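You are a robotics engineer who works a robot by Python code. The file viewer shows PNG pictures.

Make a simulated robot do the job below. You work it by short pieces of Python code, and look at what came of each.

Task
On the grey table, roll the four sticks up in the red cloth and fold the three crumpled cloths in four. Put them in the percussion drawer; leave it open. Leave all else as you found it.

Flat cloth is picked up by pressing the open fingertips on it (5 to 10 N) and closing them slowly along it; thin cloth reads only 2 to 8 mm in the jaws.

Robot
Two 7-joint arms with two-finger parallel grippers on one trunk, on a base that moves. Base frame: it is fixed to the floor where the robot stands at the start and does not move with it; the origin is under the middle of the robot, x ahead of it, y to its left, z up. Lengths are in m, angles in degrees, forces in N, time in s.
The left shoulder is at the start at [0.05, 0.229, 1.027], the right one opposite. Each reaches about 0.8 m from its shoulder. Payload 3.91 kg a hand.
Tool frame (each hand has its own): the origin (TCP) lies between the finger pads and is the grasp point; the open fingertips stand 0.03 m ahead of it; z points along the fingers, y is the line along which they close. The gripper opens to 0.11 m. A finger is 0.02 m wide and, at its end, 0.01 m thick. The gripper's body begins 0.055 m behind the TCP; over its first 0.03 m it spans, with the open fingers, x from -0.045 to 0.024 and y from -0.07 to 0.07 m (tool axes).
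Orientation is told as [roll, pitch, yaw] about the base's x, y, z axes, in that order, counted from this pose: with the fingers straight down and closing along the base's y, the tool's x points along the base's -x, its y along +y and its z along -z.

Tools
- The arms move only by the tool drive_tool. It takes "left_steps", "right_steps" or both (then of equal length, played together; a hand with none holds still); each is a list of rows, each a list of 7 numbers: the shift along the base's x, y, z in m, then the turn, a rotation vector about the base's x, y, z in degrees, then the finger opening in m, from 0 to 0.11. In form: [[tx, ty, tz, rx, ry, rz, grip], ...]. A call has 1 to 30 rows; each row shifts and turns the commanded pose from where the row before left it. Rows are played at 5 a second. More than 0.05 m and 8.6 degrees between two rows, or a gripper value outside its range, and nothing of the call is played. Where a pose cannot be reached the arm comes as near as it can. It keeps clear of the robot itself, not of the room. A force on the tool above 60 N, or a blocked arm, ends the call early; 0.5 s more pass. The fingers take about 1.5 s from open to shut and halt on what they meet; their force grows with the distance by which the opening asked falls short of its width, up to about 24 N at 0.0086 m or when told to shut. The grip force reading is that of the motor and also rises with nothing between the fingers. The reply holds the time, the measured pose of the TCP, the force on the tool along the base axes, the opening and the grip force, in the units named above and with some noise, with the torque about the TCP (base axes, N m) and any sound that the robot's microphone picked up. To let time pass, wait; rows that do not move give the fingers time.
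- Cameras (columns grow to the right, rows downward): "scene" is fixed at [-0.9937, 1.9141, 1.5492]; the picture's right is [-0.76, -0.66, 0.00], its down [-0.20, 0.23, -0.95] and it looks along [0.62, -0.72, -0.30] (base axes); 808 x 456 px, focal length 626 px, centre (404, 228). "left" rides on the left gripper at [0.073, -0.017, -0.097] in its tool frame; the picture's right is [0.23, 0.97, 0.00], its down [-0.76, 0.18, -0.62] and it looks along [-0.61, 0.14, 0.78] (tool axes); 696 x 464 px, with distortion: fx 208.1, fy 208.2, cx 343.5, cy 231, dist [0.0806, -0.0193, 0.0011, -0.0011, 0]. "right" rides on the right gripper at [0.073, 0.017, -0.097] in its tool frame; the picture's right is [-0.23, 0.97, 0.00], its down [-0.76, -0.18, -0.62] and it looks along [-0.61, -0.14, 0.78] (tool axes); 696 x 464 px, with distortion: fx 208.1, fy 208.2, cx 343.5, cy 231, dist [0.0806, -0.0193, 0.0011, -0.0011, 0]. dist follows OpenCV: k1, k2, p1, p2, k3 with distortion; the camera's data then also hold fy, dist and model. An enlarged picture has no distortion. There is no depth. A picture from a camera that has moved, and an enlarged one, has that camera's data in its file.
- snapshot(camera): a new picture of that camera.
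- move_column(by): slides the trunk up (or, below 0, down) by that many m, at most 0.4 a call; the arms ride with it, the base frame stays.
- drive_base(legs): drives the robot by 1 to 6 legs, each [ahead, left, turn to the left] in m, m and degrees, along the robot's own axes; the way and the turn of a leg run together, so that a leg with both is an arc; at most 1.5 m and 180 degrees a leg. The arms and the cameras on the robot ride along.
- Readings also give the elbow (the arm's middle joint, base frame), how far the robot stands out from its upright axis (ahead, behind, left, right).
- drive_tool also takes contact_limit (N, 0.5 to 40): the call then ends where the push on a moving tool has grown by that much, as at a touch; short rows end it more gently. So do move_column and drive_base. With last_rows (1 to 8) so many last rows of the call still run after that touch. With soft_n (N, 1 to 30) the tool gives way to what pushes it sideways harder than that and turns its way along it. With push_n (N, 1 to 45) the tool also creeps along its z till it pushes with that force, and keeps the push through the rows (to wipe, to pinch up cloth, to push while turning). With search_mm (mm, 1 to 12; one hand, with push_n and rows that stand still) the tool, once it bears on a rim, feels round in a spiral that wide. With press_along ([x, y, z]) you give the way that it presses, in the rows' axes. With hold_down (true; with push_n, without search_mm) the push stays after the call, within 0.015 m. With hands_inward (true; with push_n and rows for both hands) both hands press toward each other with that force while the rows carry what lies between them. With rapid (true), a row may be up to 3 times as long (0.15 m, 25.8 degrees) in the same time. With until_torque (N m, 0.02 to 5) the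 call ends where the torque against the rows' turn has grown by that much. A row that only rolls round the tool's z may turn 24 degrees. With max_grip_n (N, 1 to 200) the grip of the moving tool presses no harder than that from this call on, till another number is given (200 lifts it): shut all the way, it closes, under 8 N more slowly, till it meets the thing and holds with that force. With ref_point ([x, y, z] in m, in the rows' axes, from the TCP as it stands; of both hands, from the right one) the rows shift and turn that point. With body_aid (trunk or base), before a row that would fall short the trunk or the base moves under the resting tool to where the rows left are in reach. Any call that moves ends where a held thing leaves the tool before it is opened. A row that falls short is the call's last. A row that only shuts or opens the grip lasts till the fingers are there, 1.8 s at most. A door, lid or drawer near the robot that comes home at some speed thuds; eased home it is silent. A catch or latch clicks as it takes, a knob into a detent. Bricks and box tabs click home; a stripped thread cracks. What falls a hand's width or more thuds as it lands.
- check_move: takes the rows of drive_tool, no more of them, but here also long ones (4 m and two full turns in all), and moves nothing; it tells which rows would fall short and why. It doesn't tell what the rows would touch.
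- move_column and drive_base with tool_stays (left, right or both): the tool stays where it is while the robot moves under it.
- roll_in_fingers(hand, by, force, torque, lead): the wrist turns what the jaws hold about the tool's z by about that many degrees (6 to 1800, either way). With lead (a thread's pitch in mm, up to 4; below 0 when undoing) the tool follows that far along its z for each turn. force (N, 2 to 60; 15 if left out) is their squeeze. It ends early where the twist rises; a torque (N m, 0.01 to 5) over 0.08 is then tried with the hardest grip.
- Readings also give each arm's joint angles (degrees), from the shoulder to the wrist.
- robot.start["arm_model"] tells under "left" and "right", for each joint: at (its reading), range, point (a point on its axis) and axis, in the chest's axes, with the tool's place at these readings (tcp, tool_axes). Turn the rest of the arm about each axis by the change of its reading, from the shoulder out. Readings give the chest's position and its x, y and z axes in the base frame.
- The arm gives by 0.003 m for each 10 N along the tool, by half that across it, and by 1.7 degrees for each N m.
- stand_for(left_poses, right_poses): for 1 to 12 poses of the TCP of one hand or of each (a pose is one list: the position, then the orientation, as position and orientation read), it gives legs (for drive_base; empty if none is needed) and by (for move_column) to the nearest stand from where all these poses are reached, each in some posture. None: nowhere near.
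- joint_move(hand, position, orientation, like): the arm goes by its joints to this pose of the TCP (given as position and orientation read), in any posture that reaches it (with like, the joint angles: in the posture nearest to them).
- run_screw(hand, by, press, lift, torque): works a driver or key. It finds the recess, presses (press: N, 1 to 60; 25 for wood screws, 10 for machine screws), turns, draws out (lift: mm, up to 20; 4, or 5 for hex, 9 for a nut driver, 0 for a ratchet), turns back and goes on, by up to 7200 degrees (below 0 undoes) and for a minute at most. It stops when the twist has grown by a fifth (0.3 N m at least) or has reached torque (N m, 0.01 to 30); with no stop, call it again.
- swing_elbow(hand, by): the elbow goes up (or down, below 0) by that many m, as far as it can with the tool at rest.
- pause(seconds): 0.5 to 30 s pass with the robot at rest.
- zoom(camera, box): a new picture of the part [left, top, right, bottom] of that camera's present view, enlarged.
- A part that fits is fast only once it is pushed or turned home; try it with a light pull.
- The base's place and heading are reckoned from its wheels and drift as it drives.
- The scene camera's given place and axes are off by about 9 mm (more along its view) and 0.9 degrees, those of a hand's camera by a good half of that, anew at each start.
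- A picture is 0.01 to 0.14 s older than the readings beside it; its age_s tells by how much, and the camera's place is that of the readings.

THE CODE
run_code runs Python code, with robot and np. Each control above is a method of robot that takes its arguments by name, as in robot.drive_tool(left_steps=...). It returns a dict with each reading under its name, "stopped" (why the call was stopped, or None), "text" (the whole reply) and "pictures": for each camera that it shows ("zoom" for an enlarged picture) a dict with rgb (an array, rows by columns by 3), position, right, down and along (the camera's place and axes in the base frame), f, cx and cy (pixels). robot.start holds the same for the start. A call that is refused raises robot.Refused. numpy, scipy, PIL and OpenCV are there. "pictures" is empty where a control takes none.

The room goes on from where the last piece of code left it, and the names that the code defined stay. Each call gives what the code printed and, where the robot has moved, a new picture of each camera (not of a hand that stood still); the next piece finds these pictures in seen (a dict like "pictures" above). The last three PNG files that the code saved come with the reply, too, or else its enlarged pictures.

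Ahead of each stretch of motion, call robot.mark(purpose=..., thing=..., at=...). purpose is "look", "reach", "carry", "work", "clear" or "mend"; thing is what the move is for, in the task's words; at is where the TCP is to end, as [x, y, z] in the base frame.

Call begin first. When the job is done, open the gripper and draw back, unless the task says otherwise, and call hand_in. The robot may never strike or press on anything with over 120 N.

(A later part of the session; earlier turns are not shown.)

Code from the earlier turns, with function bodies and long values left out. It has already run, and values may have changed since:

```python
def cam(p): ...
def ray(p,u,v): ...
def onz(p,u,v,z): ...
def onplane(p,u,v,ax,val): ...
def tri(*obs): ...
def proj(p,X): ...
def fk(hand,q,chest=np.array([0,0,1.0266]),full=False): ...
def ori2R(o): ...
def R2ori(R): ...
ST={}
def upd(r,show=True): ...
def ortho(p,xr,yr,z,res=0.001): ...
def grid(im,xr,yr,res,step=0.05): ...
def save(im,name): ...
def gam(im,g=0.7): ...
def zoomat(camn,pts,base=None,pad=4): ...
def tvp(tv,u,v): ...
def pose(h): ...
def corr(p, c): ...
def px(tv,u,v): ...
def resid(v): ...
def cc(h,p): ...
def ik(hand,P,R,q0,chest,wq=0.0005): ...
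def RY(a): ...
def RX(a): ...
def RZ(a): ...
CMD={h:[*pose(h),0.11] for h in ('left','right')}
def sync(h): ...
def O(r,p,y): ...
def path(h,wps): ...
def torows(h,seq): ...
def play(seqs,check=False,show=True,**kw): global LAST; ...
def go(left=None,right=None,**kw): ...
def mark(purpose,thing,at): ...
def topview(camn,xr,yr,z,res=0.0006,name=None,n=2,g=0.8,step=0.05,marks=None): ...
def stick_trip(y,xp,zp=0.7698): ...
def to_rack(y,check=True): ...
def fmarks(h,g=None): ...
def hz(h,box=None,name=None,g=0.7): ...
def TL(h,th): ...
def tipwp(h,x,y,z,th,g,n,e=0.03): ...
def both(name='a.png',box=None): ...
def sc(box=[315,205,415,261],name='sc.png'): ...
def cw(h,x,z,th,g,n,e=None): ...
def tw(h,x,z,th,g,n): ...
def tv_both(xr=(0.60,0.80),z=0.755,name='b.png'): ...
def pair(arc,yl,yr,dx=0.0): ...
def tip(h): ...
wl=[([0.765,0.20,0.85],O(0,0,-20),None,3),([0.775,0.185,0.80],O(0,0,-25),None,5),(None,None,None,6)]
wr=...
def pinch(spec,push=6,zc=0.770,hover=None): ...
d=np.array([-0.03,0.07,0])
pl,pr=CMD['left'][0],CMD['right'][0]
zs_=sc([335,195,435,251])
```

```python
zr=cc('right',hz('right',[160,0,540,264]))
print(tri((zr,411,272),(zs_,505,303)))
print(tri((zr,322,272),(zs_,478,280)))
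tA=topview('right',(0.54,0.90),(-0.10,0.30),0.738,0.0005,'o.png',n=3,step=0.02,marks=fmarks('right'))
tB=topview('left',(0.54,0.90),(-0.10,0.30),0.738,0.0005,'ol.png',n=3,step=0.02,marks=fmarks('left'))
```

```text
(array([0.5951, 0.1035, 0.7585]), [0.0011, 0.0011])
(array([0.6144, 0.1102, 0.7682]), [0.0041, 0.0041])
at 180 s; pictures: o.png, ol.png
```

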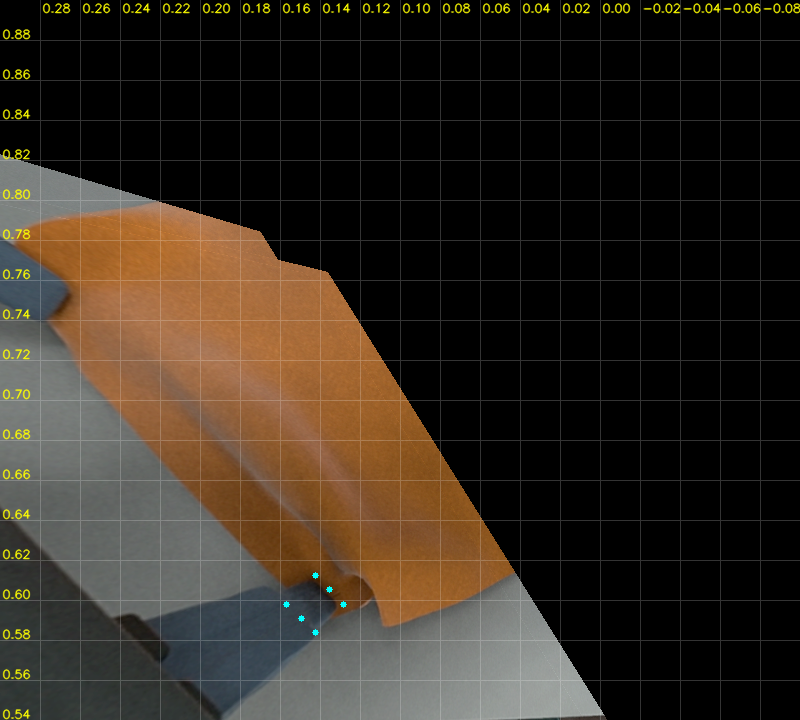

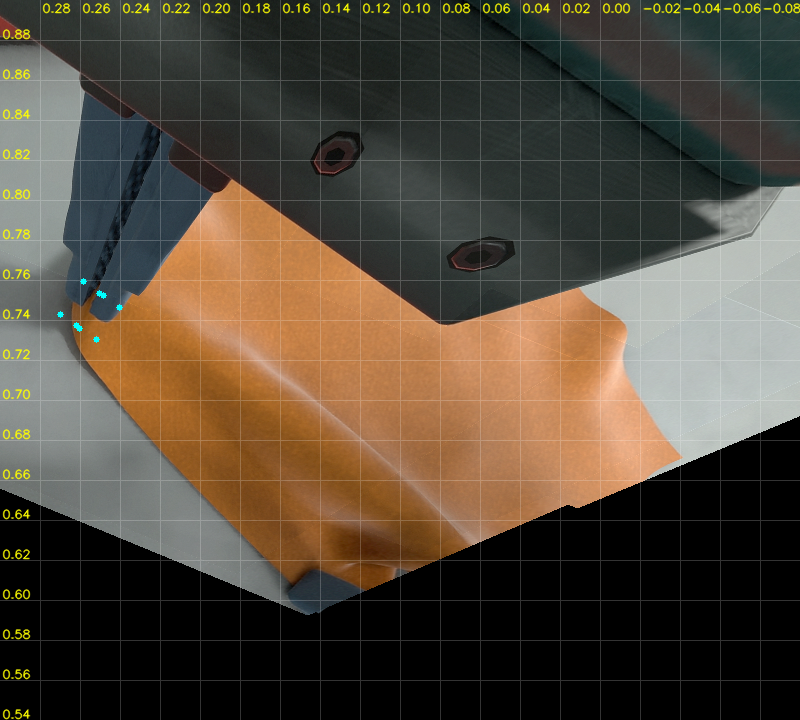

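```python
for h in ('left','right'): sync(h)
mark('mend','orange cloth',[0.623,0.117,0.77])
wr=[([0.598,0.142,0.785],None,0.004,2),([0.606,0.134,0.815],O(0,0,104),0.03,4),([0.623,0.116,0.81],O(0,0,46),0.058,7),([0.623,0.116,0.7695],None,None,3)]
go(right=wr,check=True)
r=go(right=wr)
r=go(right=[(None,None,None,1),(CMD['right'][0]+[0.004,-0.004,0],None,0.10,6),(None,None,None,1)],push_n=7)
zs_=sc([335,195,435,251]);hz('right',[160,0,540,264],'a.png')
```

```text
right rows 16 max step 0.018 8.3
every row is in reach
t=183.8 stop=None
  L p=[0.7448, 0.2553, 0.7886] o=[0.0, 0.1, -35.2] F=[0.3, -0.3, -0.1] gap=0.0021 gf=23.9 q=[60, 37, -87, 96, 65, -78, 26]
  R p=[0.6226, 0.1166, 0.7707] o=[0.5, -0.1, 46.1] F=[-1.3, -0.3, 10.0] gap=0.0582 gf=0.1 q=[38, 12, -77, 101, 40, -96, 33]
t=185.7 stop=None
  L p=[0.7449, 0.2553, 0.7883] o=[0.0, 0.1, -35.3] F=[0.0, 0.0, 0.0] gap=0.0021 gf=24.1 q=[60, 37, -87, 96, 65, -78, 26]
  R p=[0.626, 0.1133, 0.7707] o=[0.4, -0.5, 46.1] F=[-0.3, 0.6, 7.7] gap=0.0995 gf=0.0 q=[38, 13, -77, 101, 40, -96, 32]
  off right [-1.   1.3  1.2] 0.6
at 186 s; pictures: scene, right, sc.png, a.png
```

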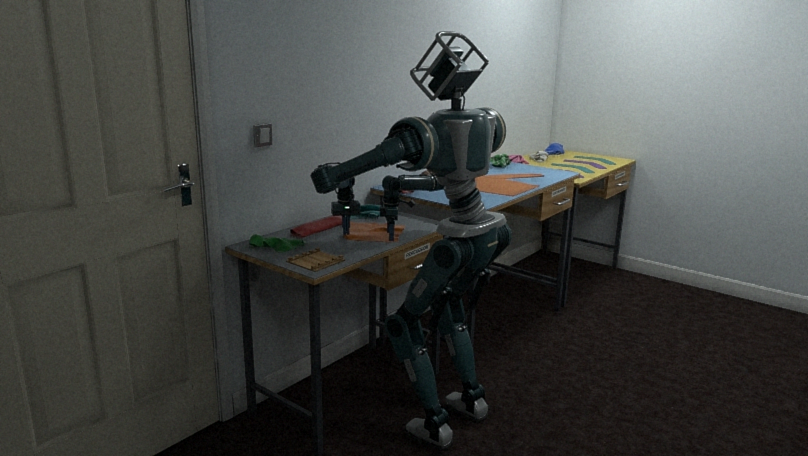

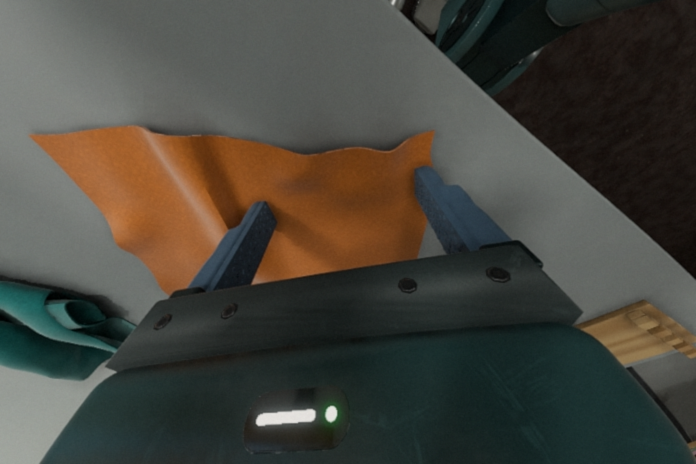

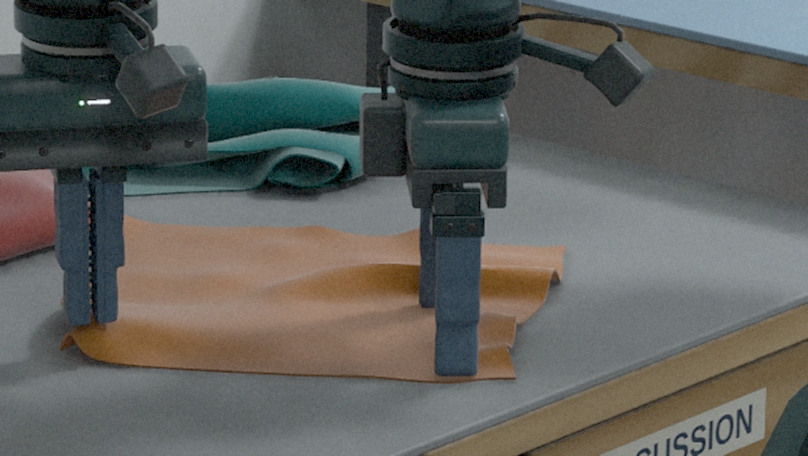

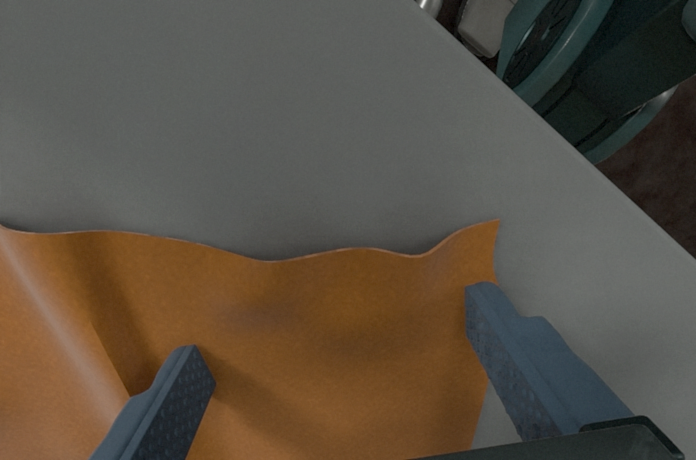

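```python
tA=topview('right',(0.54,0.72),(0.03,0.21),0.738,0.0003,'o.png',n=2,step=0.02,marks=fmarks('right'))
```

```text
at 186 s; pictures: o.png
```

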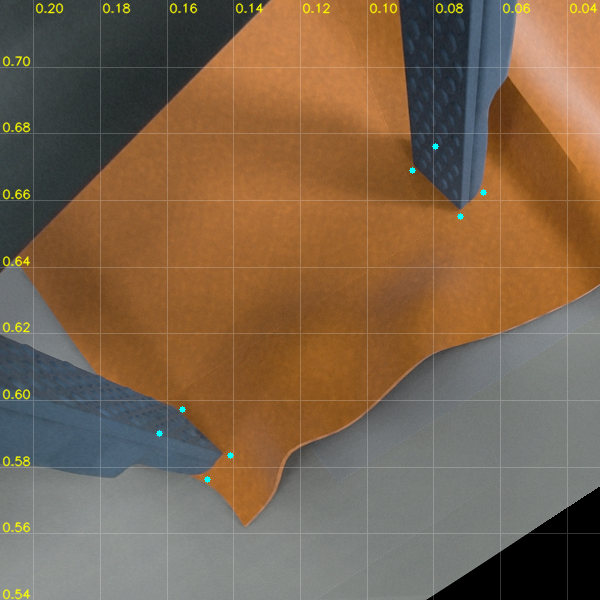

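```python
sync('right');CMD['right'][0][2]-=0.002
mark('reach','orange cloth',[0.586,0.130,0.77])
P=CMD['right'][0]
go(right=[(P+[0,0,0.016],None,0.10,2),([0.60,0.123,0.793],O(0,0,43),0.05,4)],show=False)
r=pinch({'right':([0.586,0.130],O(0,0,43),0.032,[0.005,-0.006],2)},hover=0.787)
hz('right',[220,90,480,264],'a.png');zs_=sc([335,195,435,251])
```

```text
press {'right': (0.7714, 6.5)}
t=191.2 stop=None
  L p=[0.7448, 0.2552, 0.7884] o=[0.0, 0.1, -35.3] F=[0.0, 0.0, -0.1] gap=0.0021 gf=24.1 q=[60, 37, -87, 96, 65, -78, 26]
  R p=[0.5909, 0.1237, 0.7712] o=[0.0, 0.1, 42.9] F=[-1.2, -0.3, 7.0] gap=0.0000 gf=18.9 q=[35, 11, -78, 104, 37, -99, 40]
at 191 s; pictures: scene, right, a.png, sc.png
```

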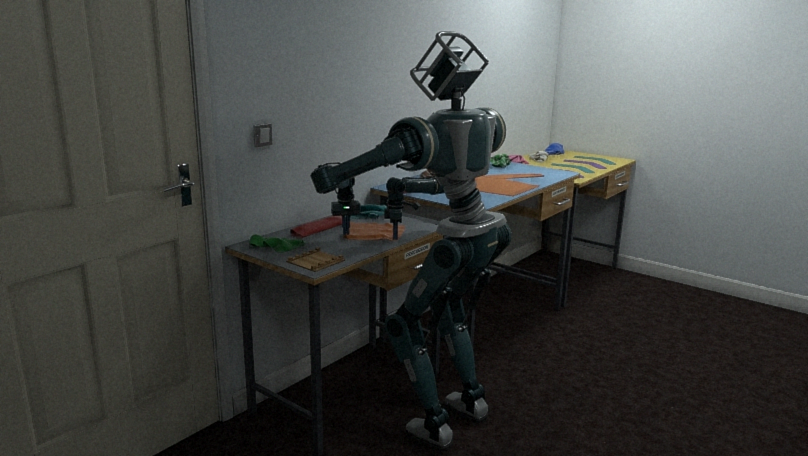

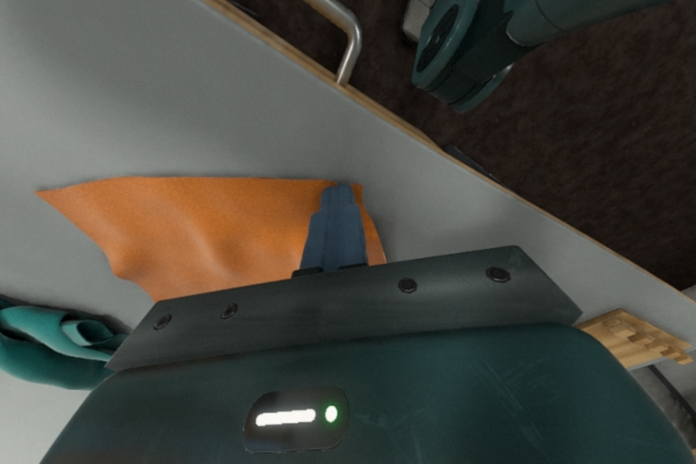

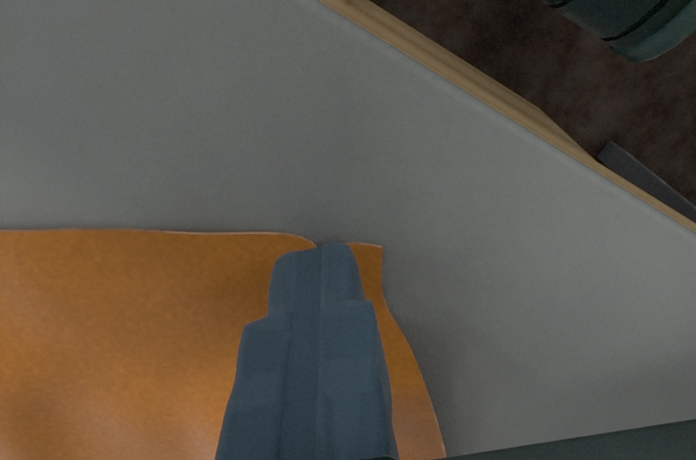

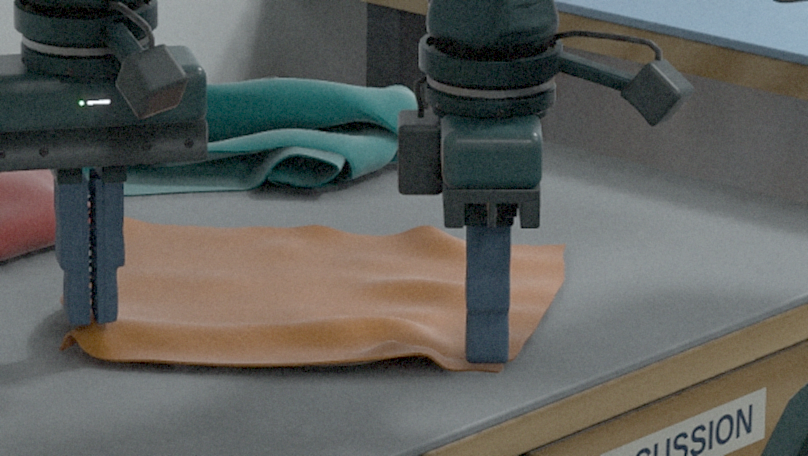

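```python
tA=topview('right',(0.54,0.72),(0.03,0.21),0.738,0.0003,'o.png',n=2,step=0.02,marks=fmarks('right'))
```

```text
at 191 s; pictures: o.png
```

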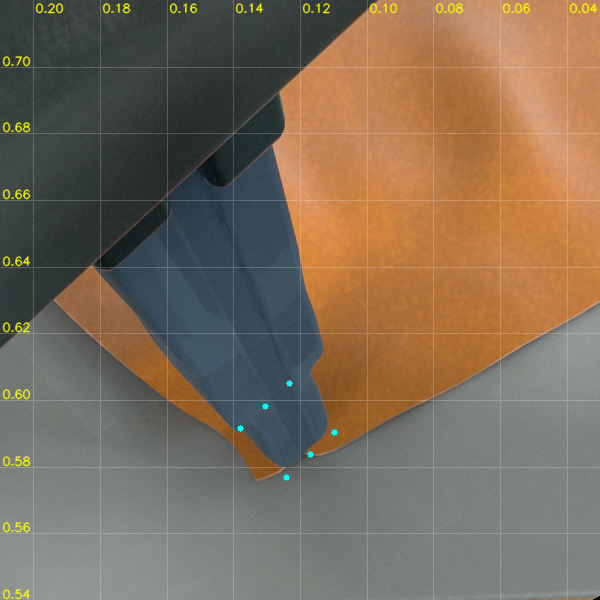

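```python
P=CMD['right'][0]
mark('mend','orange cloth',[0.6026,0.1185,0.77])
go(right=[(P+[0,0,0.012],None,0.0,1),([0.6026,0.1185,0.787],O(0,0,36),0.05,4)],show=False)
tA=topview('right',(0.54,0.72),(0.03,0.21),0.738,0.0003,'o.png',n=2,step=0.02,marks=fmarks('right'))
```

```text
at 193 s; pictures: scene, right, o.png
```

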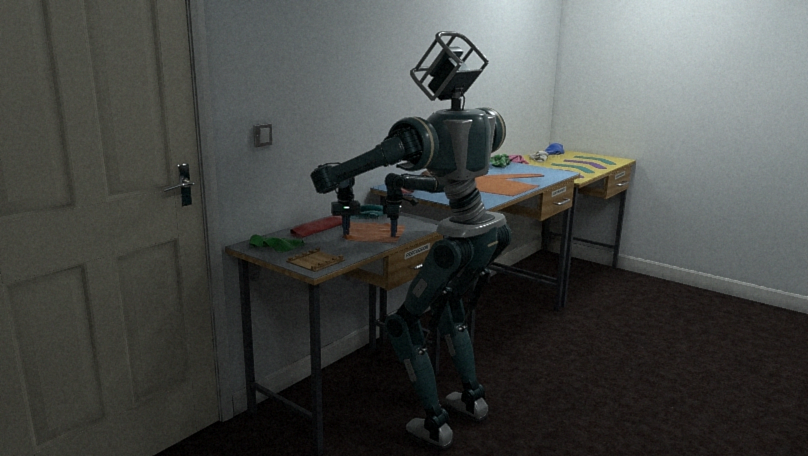

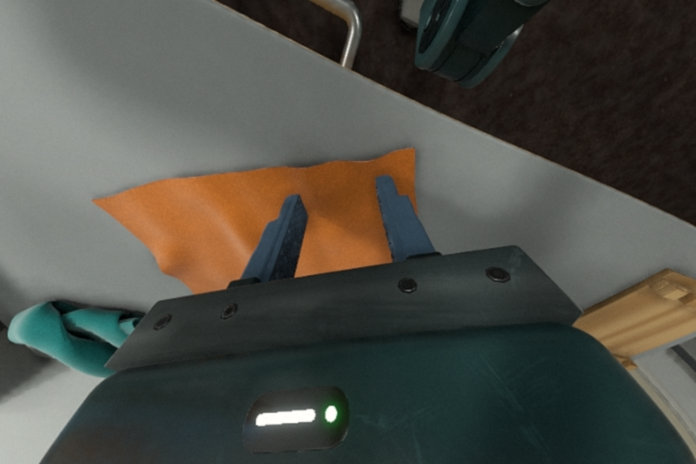

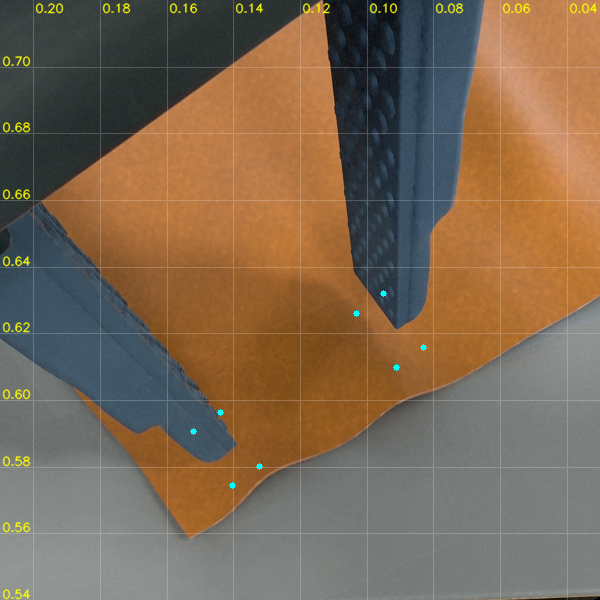

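```python
def pinch(spec,push=6,zc=0.7705,hover=None,speed=0.004):
    w={}
    for h,s in spec.items():
        w[h]=([([s[0][0],s[0][1],hover],s[1],s[2],s[4] if len(s)>4 else 4)] if hover else [])+[([s[0][0],s[0][1],zc],s[1],s[2],3)]
    go(**w,show=False)
    go(**{h:[(None,None,None,2)] for h in spec},push_n=push,show=False)
    print('press',{h:(ST[h+'_position'][2],ST[h+'_contact_force'][2]) for h in spec})
    for h in spec: sync(h)
    n=int(np.ceil(max(s[2] for s in spec.values())/speed))
    r=go(**{h:[(CMD[h][0]+np.r_[s[3],0],None,0.0,n),(None,None,0.0,1)] for h,s in spec.items()},push_n=push)
    for h in spec:
        sync(h);CMD[h][0][2]-=0.002
    return r
sync('right')
r=pinch({'right':([0.5848,0.1363],O(0,0,35),0.05,[0.008,-0.012],2)},hover=0.785,zc=0.7715)
hz('right',[220,90,480,264],'a.png');zs_=sc([335,195,435,251])
```

```text
press {'right': (0.7712, 10.0)}
t=198.8 stop=None
  L p=[0.7449, 0.2553, 0.7883] o=[0.0, 0.1, -35.3] F=[-0.3, 0.1, -0.2] gap=0.0021 gf=23.5 q=[60, 37, -87, 96, 65, -78, 26]
  R p=[0.5924, 0.125, 0.7714] o=[0.0, -0.3, 35.1] F=[0.0, 0.4, 6.4] gap=0.0025 gf=24.0 q=[33, 11, -76, 104, 35, -100, 46]
at 199 s; pictures: scene, right, a.png, sc.png
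```

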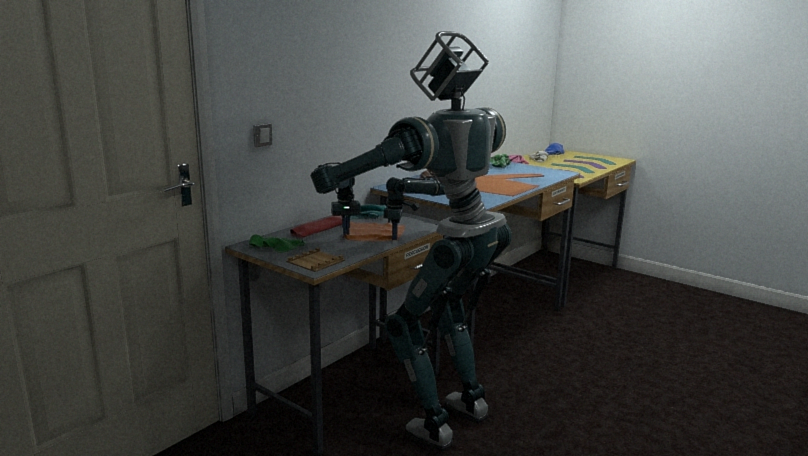

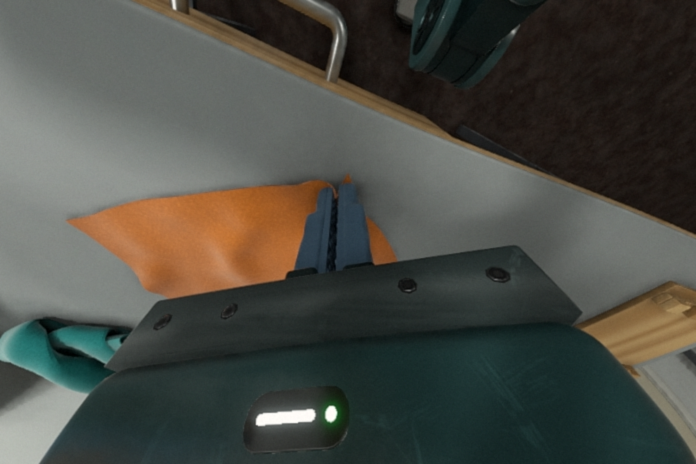

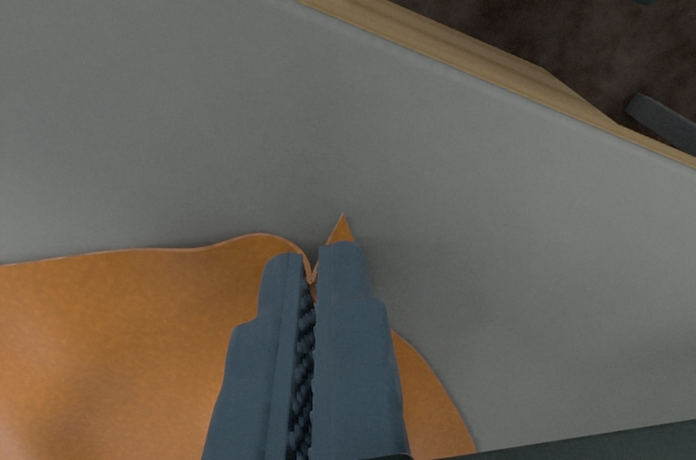

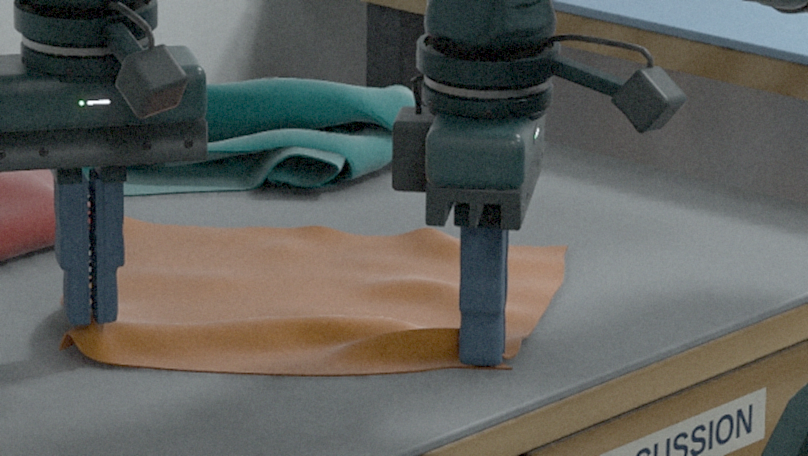

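```python
Rn=cc('right',seen['right']);print('C',onz(Rn,68,221,0.738))
def pairpose(c,hd,half,zl,zr,yawl,yawr,n,tilt=0):
    u=np.array([np.cos(np.radians(hd)),np.sin(np.radians(hd))])
    pl=np.r_[np.array(c)+half*u,zl];pr=np.r_[np.array(c)-half*u,zr]
    return (pl,RY(tilt)@O(0,0,yawl),None,n),(pr,RY(tilt)@O(0,0,yawr),None,n)
seq=[pairpose((0.672,0.18),42,0.099,0.83,0.81,-34,38,2),pairpose((0.68,0.11),60,0.098,0.94,0.905,-22,58,5),pairpose((0.64,0.03),84,0.097,1.01,0.975,-4,83,5),pairpose((0.62,0.01),90,0.097,1.015,0.98,0,89,2)]
wl=[s[0] for s in seq];wr=[s[1] for s in seq]
go(left=wl,right=wr,check=True)
mark('work','orange cloth',wl[-1][0])
r=go(left=wl,right=wr)
zs_=sc([350,140,480,240]);both(box=[100,0,600,280])
```

```text
C [ 0.6845 -0.0445  0.738 ]
left rows 14 max step 0.028 3.6
right rows 14 max step 0.029 5.0
every row is in reach
t=202.1 stop=None
  L p=[0.6205, 0.1074, 1.0149] o=[-0.1, -0.1, -0.1] F=[0.4, 0.2, -0.3] gap=0.0021 gf=24.2 q=[84, 17, -80, 120, 89, -100, 102]
  R p=[0.6195, -0.0876, 0.9798] o=[-0.1, 0.2, 88.8] F=[0.2, 0.2, -0.3] gap=0.0025 gf=24.2 q=[70, 55, -70, 137, 84, -100, -10]
at 204 s; pictures: scene, right, left, sc.png, a.png
```

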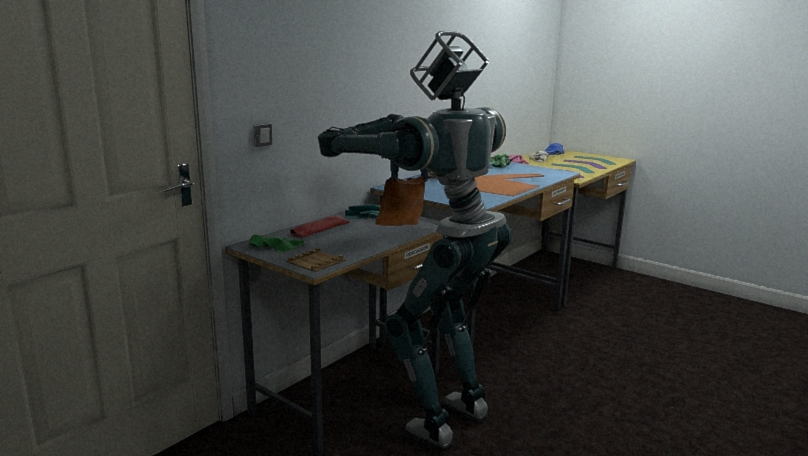

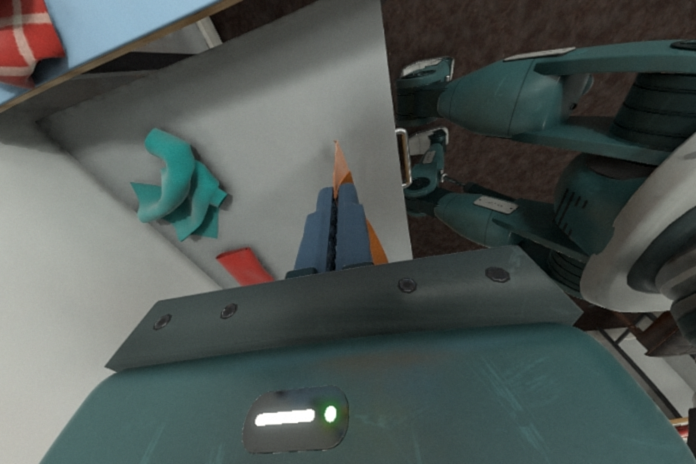

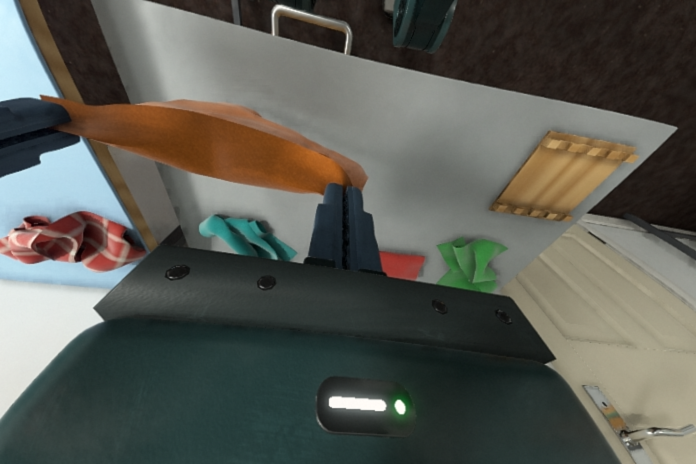

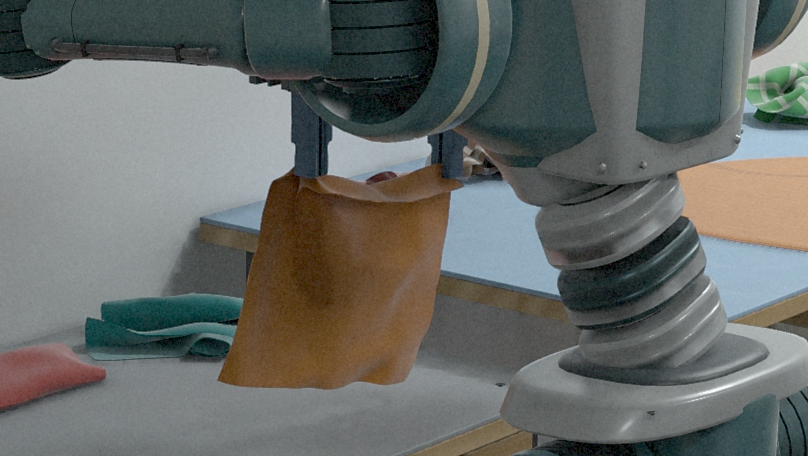

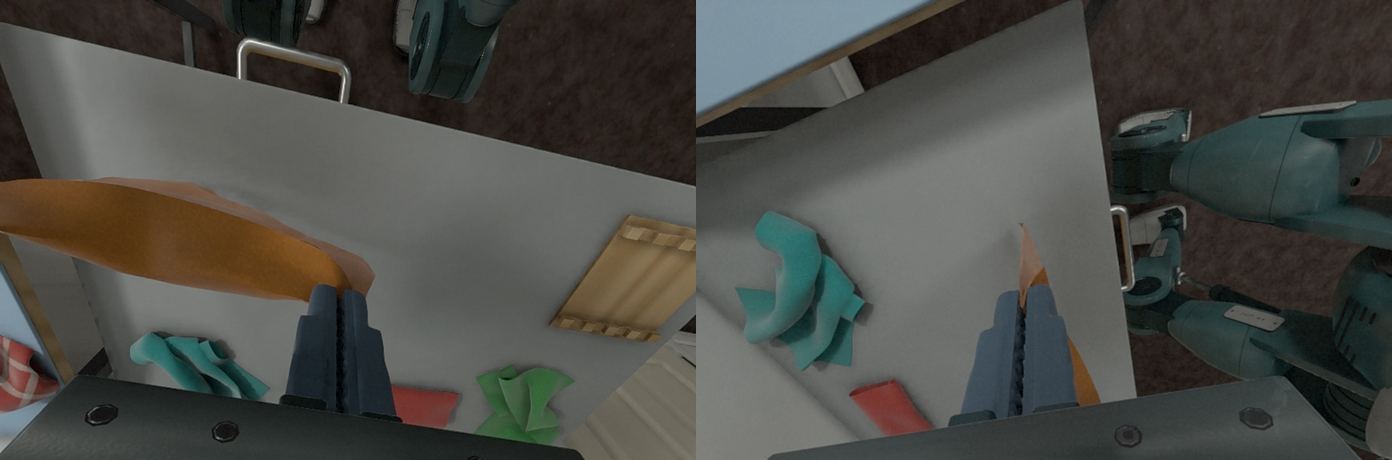

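```python
for uv in [(218,381),(405,381),(311,177),(452,180),(272,182)]: print(uv,onplane(zs_,*uv,0,0.622))
zr=cc('right',hz('right',[100,0,600,280]))
print(tri((zr,326,223),(zs_,405,381)))
for h in ('left','right'):
    P,R=pose(h);print(proj(zs_,P+R@np.array([0,0,0.03])))
```

```text
(218, 381) [0.622  0.2137 0.8143]
(405, 381) [ 0.622  -0.0386  0.7577]
(311, 177) [0.622  0.0966 0.9744]
(452, 180) [ 0.622  -0.1001  0.9389]
(272, 182) [0.622  0.1469 0.9784]
(array([ 0.6381, -0.0666,  0.7464]), [0.0056, 0.0056])
[[304.1141 167.508 ]]
[[445.9085 171.0364]]
at 205 s; pictures: 471_zoom.png
```

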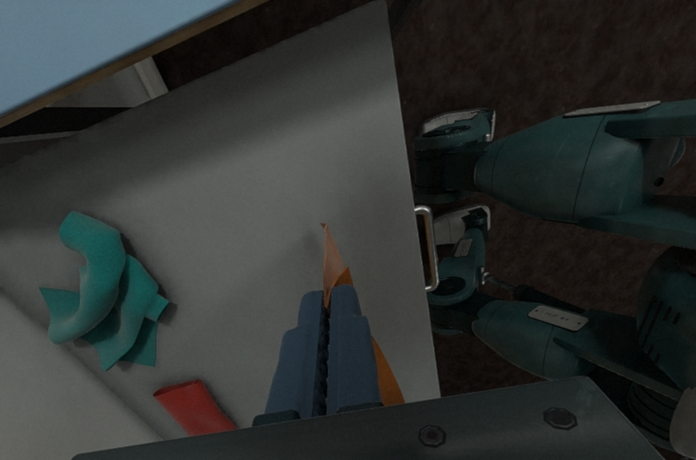

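```python
for h in ('left','right'): sync(h)
seq=[pairpose((0.605,0.01),90,0.098,0.972,0.96,0,89,3),pairpose((0.635,0.01),90,0.098,0.935,0.92,0,89,3),pairpose((0.69,0.01),90,0.098,0.895,0.876,0,89,3),pairpose((0.735,0.01),90,0.098,0.872,0.85,0,89,3)]
wl=[s[0] for s in seq];wr=[s[1] for s in seq]
mark('work','orange cloth',wl[-1][0])
r=go(left=wl,right=wr)
zs_=sc([340,170,450,250])
tA=topview('right',(0.54,0.84),(-0.16,0.20),0.738,0.0005,'o.png',n=2,step=0.02,marks=fmarks('right'))
tB=topview('left',(0.54,0.84),(-0.16,0.20),0.738,0.0005,'ol.png',n=2,step=0.02,marks=fmarks('left'))
```

```text
t=207.8 stop=None
  L p=[0.7349, 0.1077, 0.8719] o=[0.0, 0.0, -0.2] F=[0.1, 0.0, -0.2] gap=0.0020 gf=23.7 q=[74, 16, -92, 93, 74, -85, 78]
  R p=[0.7354, -0.087, 0.8496] o=[-0.2, 0.2, 89.2] F=[-0.3, 0.1, -0.3] gap=0.0025 gf=24.2 q=[60, 44, -78, 105, 67, -87, -30]
at 208 s; pictures: scene, right, left, sc.png, o.png, ol.png
```

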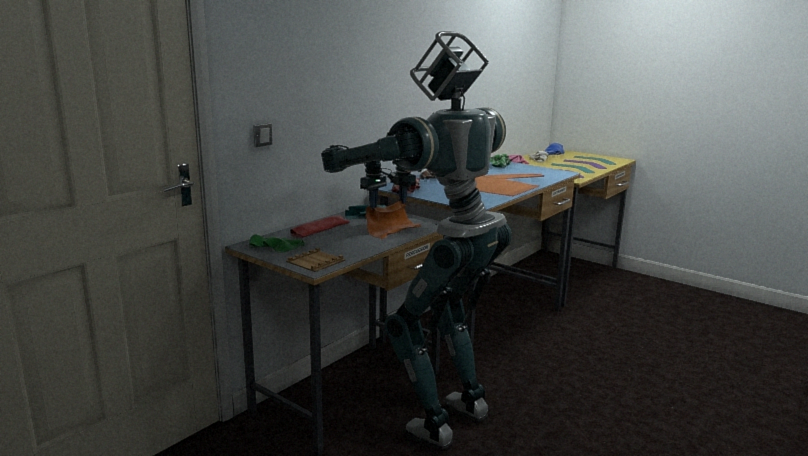

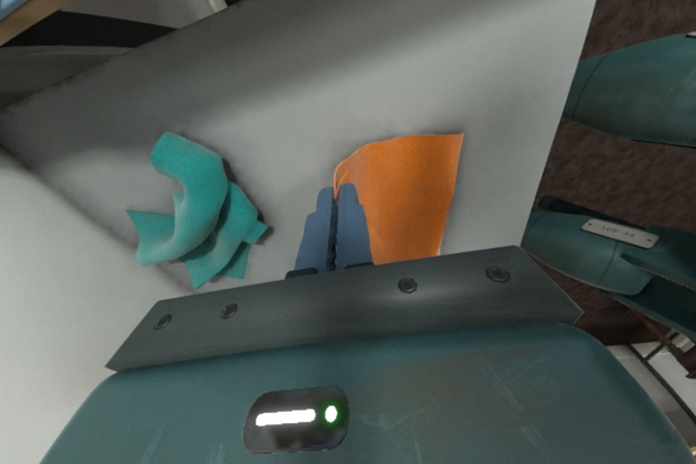

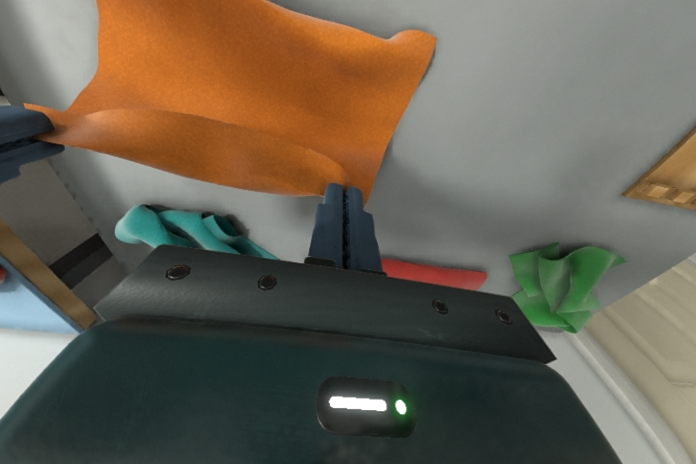

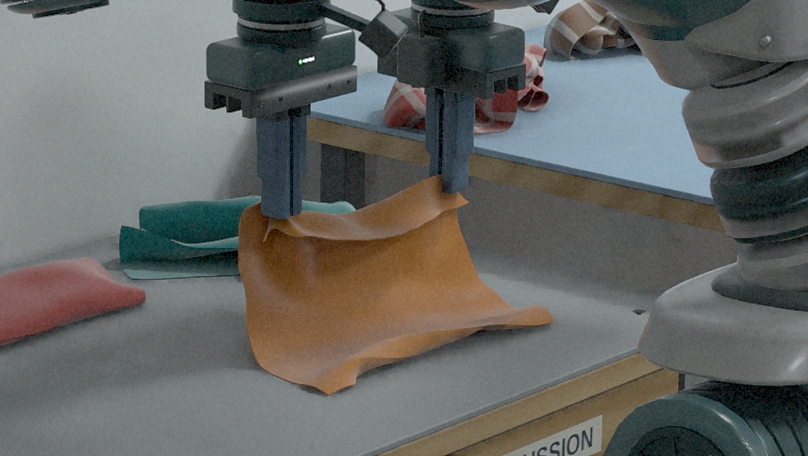

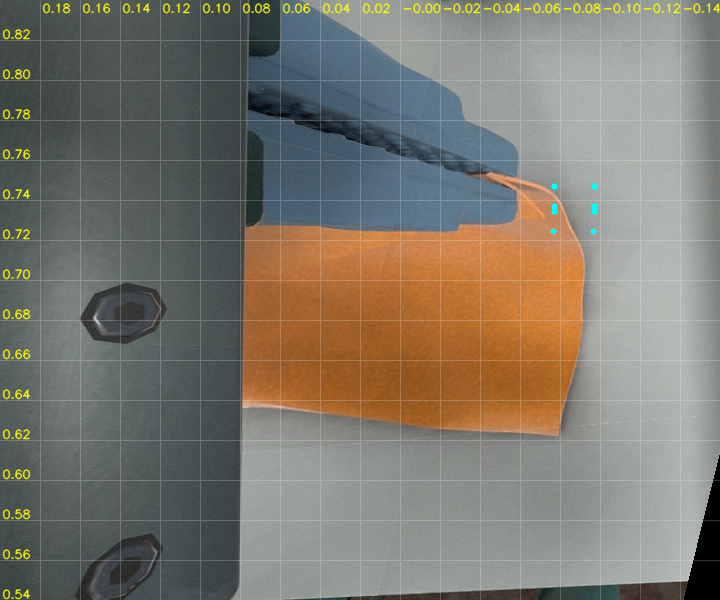

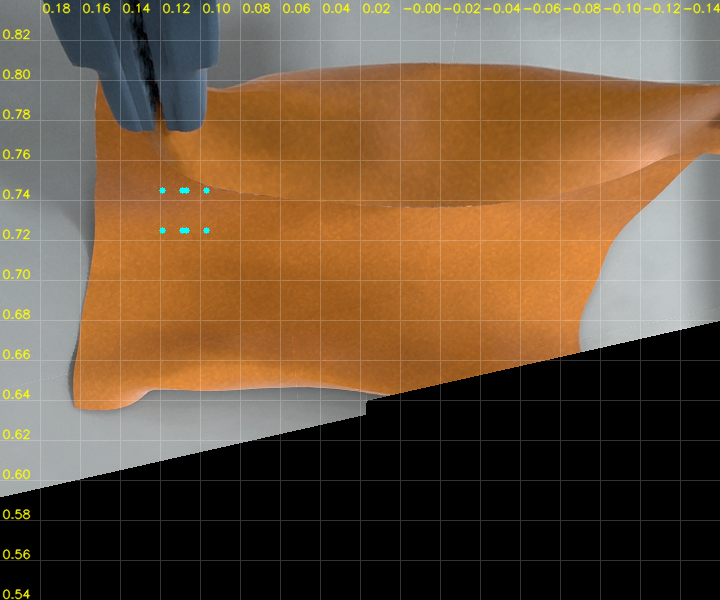

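```python
zs_=sc([370,208,426,242]);both(box=None) if False else None
z1_=hz('left',[300,0,460,106]);z2_=hz('right',[370,110,520,260])
save(np.hstack([gam(z1_['rgb']),gam(z2_['rgb'])]),'a.png')
```

```text
at 208 s; pictures: sc.png, a.png
```

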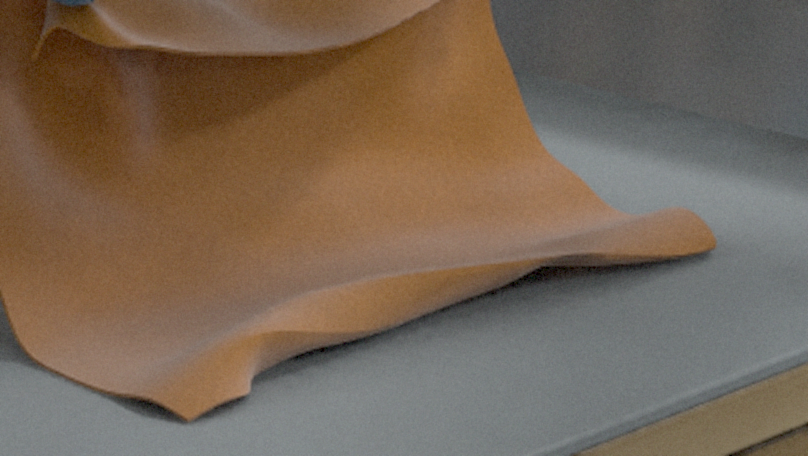

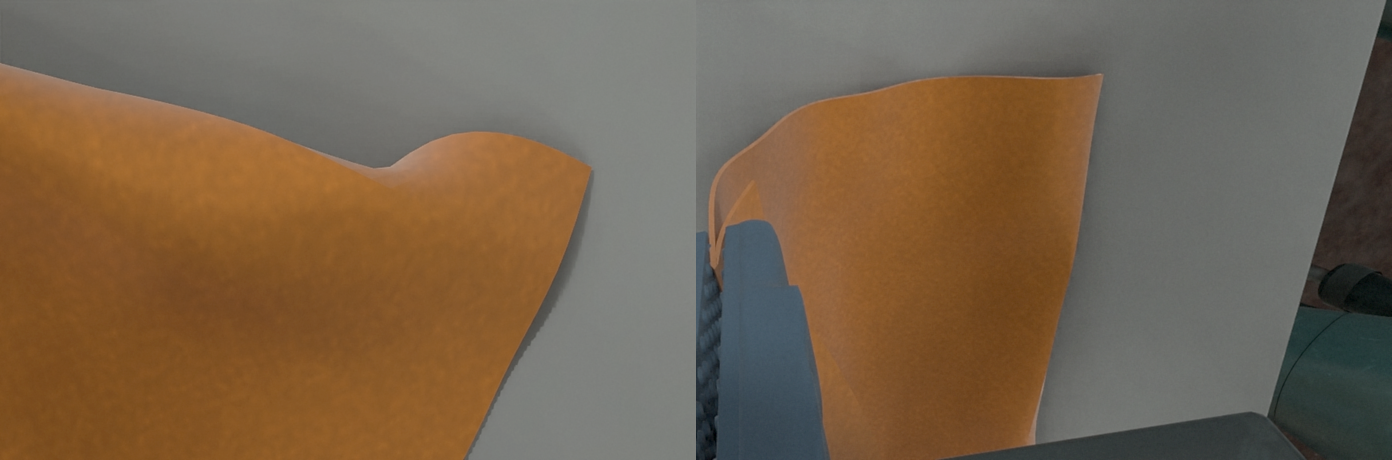

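```python
seq=[pairpose((0.765,0.012),90,0.098,0.888,0.866,0,89,2),pairpose((0.79,0.014),90,0.098,0.885,0.863,0,89,2)]
wl=[s[0] for s in seq];wr=[s[1] for s in seq]
mark('work','orange cloth',wl[-1][0])
r=go(left=wl,right=wr)
zs_=sc([352,200,422,240])
tA=topview('right',(0.58,0.88),(-0.16,0.20),0.738,0.0005,'o.png',n=2,step=0.02,marks=fmarks('right'))
```

```text
t=209.2 stop=None
  L p=[0.7895, 0.1121, 0.885] o=[0.0, 0.0, -0.2] F=[-0.2, -0.1, -0.1] gap=0.0020 gf=24.1 q=[76, 14, -89, 81, 77, -85, 68]
  R p=[0.7909, -0.0833, 0.8627] o=[-0.2, 0.3, 89.2] F=[0.0, 0.2, -0.4] gap=0.0025 gf=23.8 q=[64, 38, -76, 92, 69, -88, -37]
at 209 s; pictures: scene, right, left, sc.png, o.png
```

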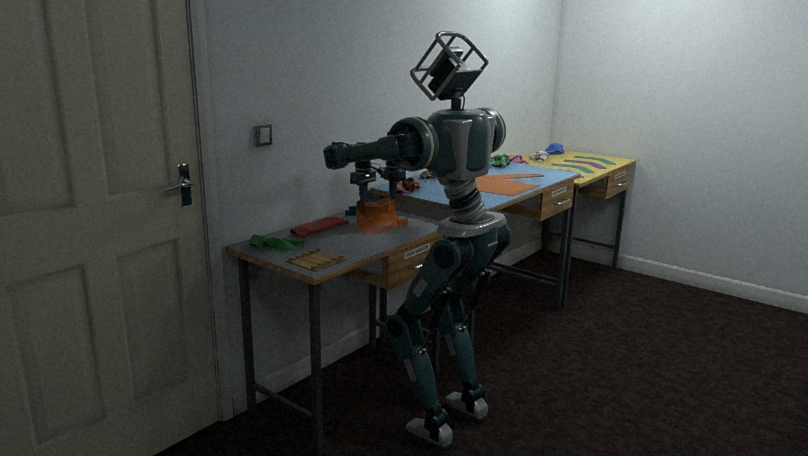

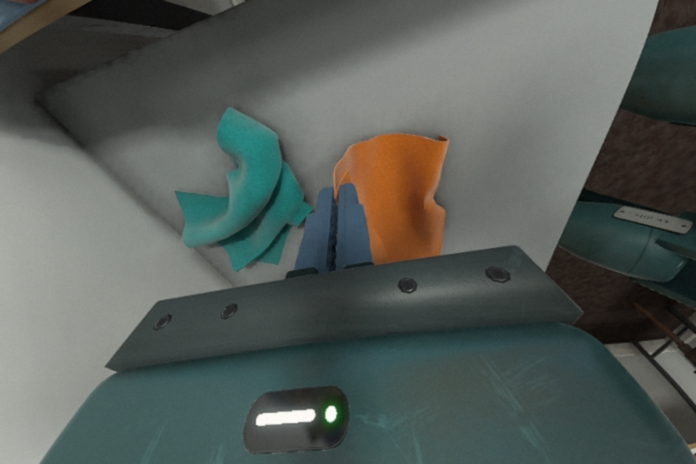

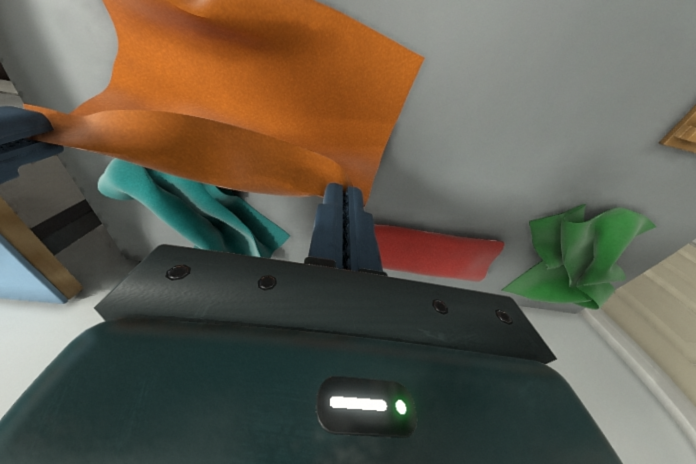

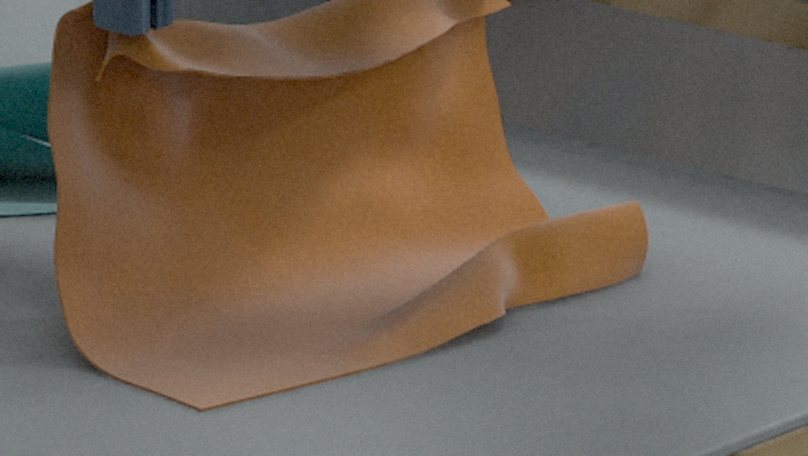

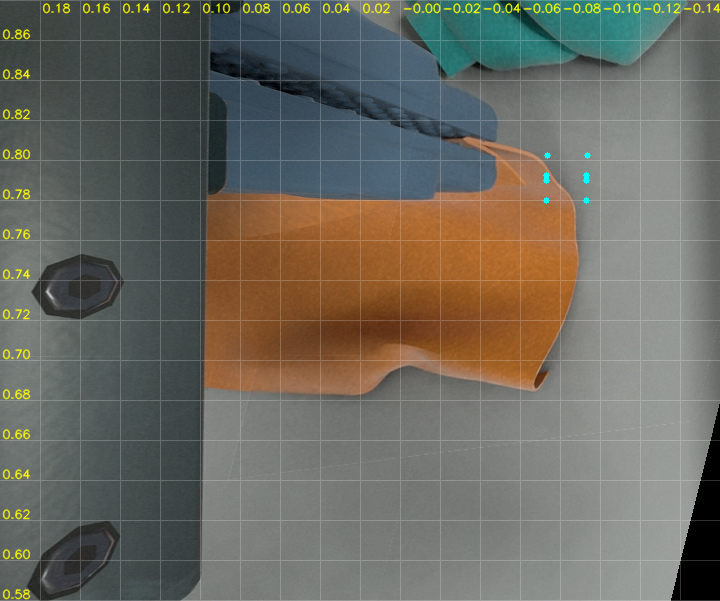

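```python
seq=[pairpose((0.82,0.016),90,0.098,0.880,0.852,0,89,2)]
wl=[s[0] for s in seq];wr=[s[1] for s in seq]
mark('work','orange cloth',wl[-1][0])
r=go(left=wl,right=wr)
zs_=sc([352,200,422,240])
tA=topview('right',(0.58,0.88),(-0.16,0.20),0.738,0.0005,'o.png',n=2,step=0.02,marks=fmarks('right'))
```

```text
t=210.2 stop=None
  L p=[0.8193, 0.1136, 0.8801] o=[0.0, 0.0, -0.2] F=[-0.3, 0.3, 0.0] gap=0.0020 gf=24.3 q=[76, 11, -88, 72, 77, -84, 62]
  R p=[0.8203, -0.0818, 0.8521] o=[-0.2, 0.3, 89.2] F=[-0.6, 0.3, -0.4] gap=0.0025 gf=24.5 q=[65, 34, -78, 83, 70, -86, -42]
at 210 s; pictures: scene, right, left, sc.png, o.png
```

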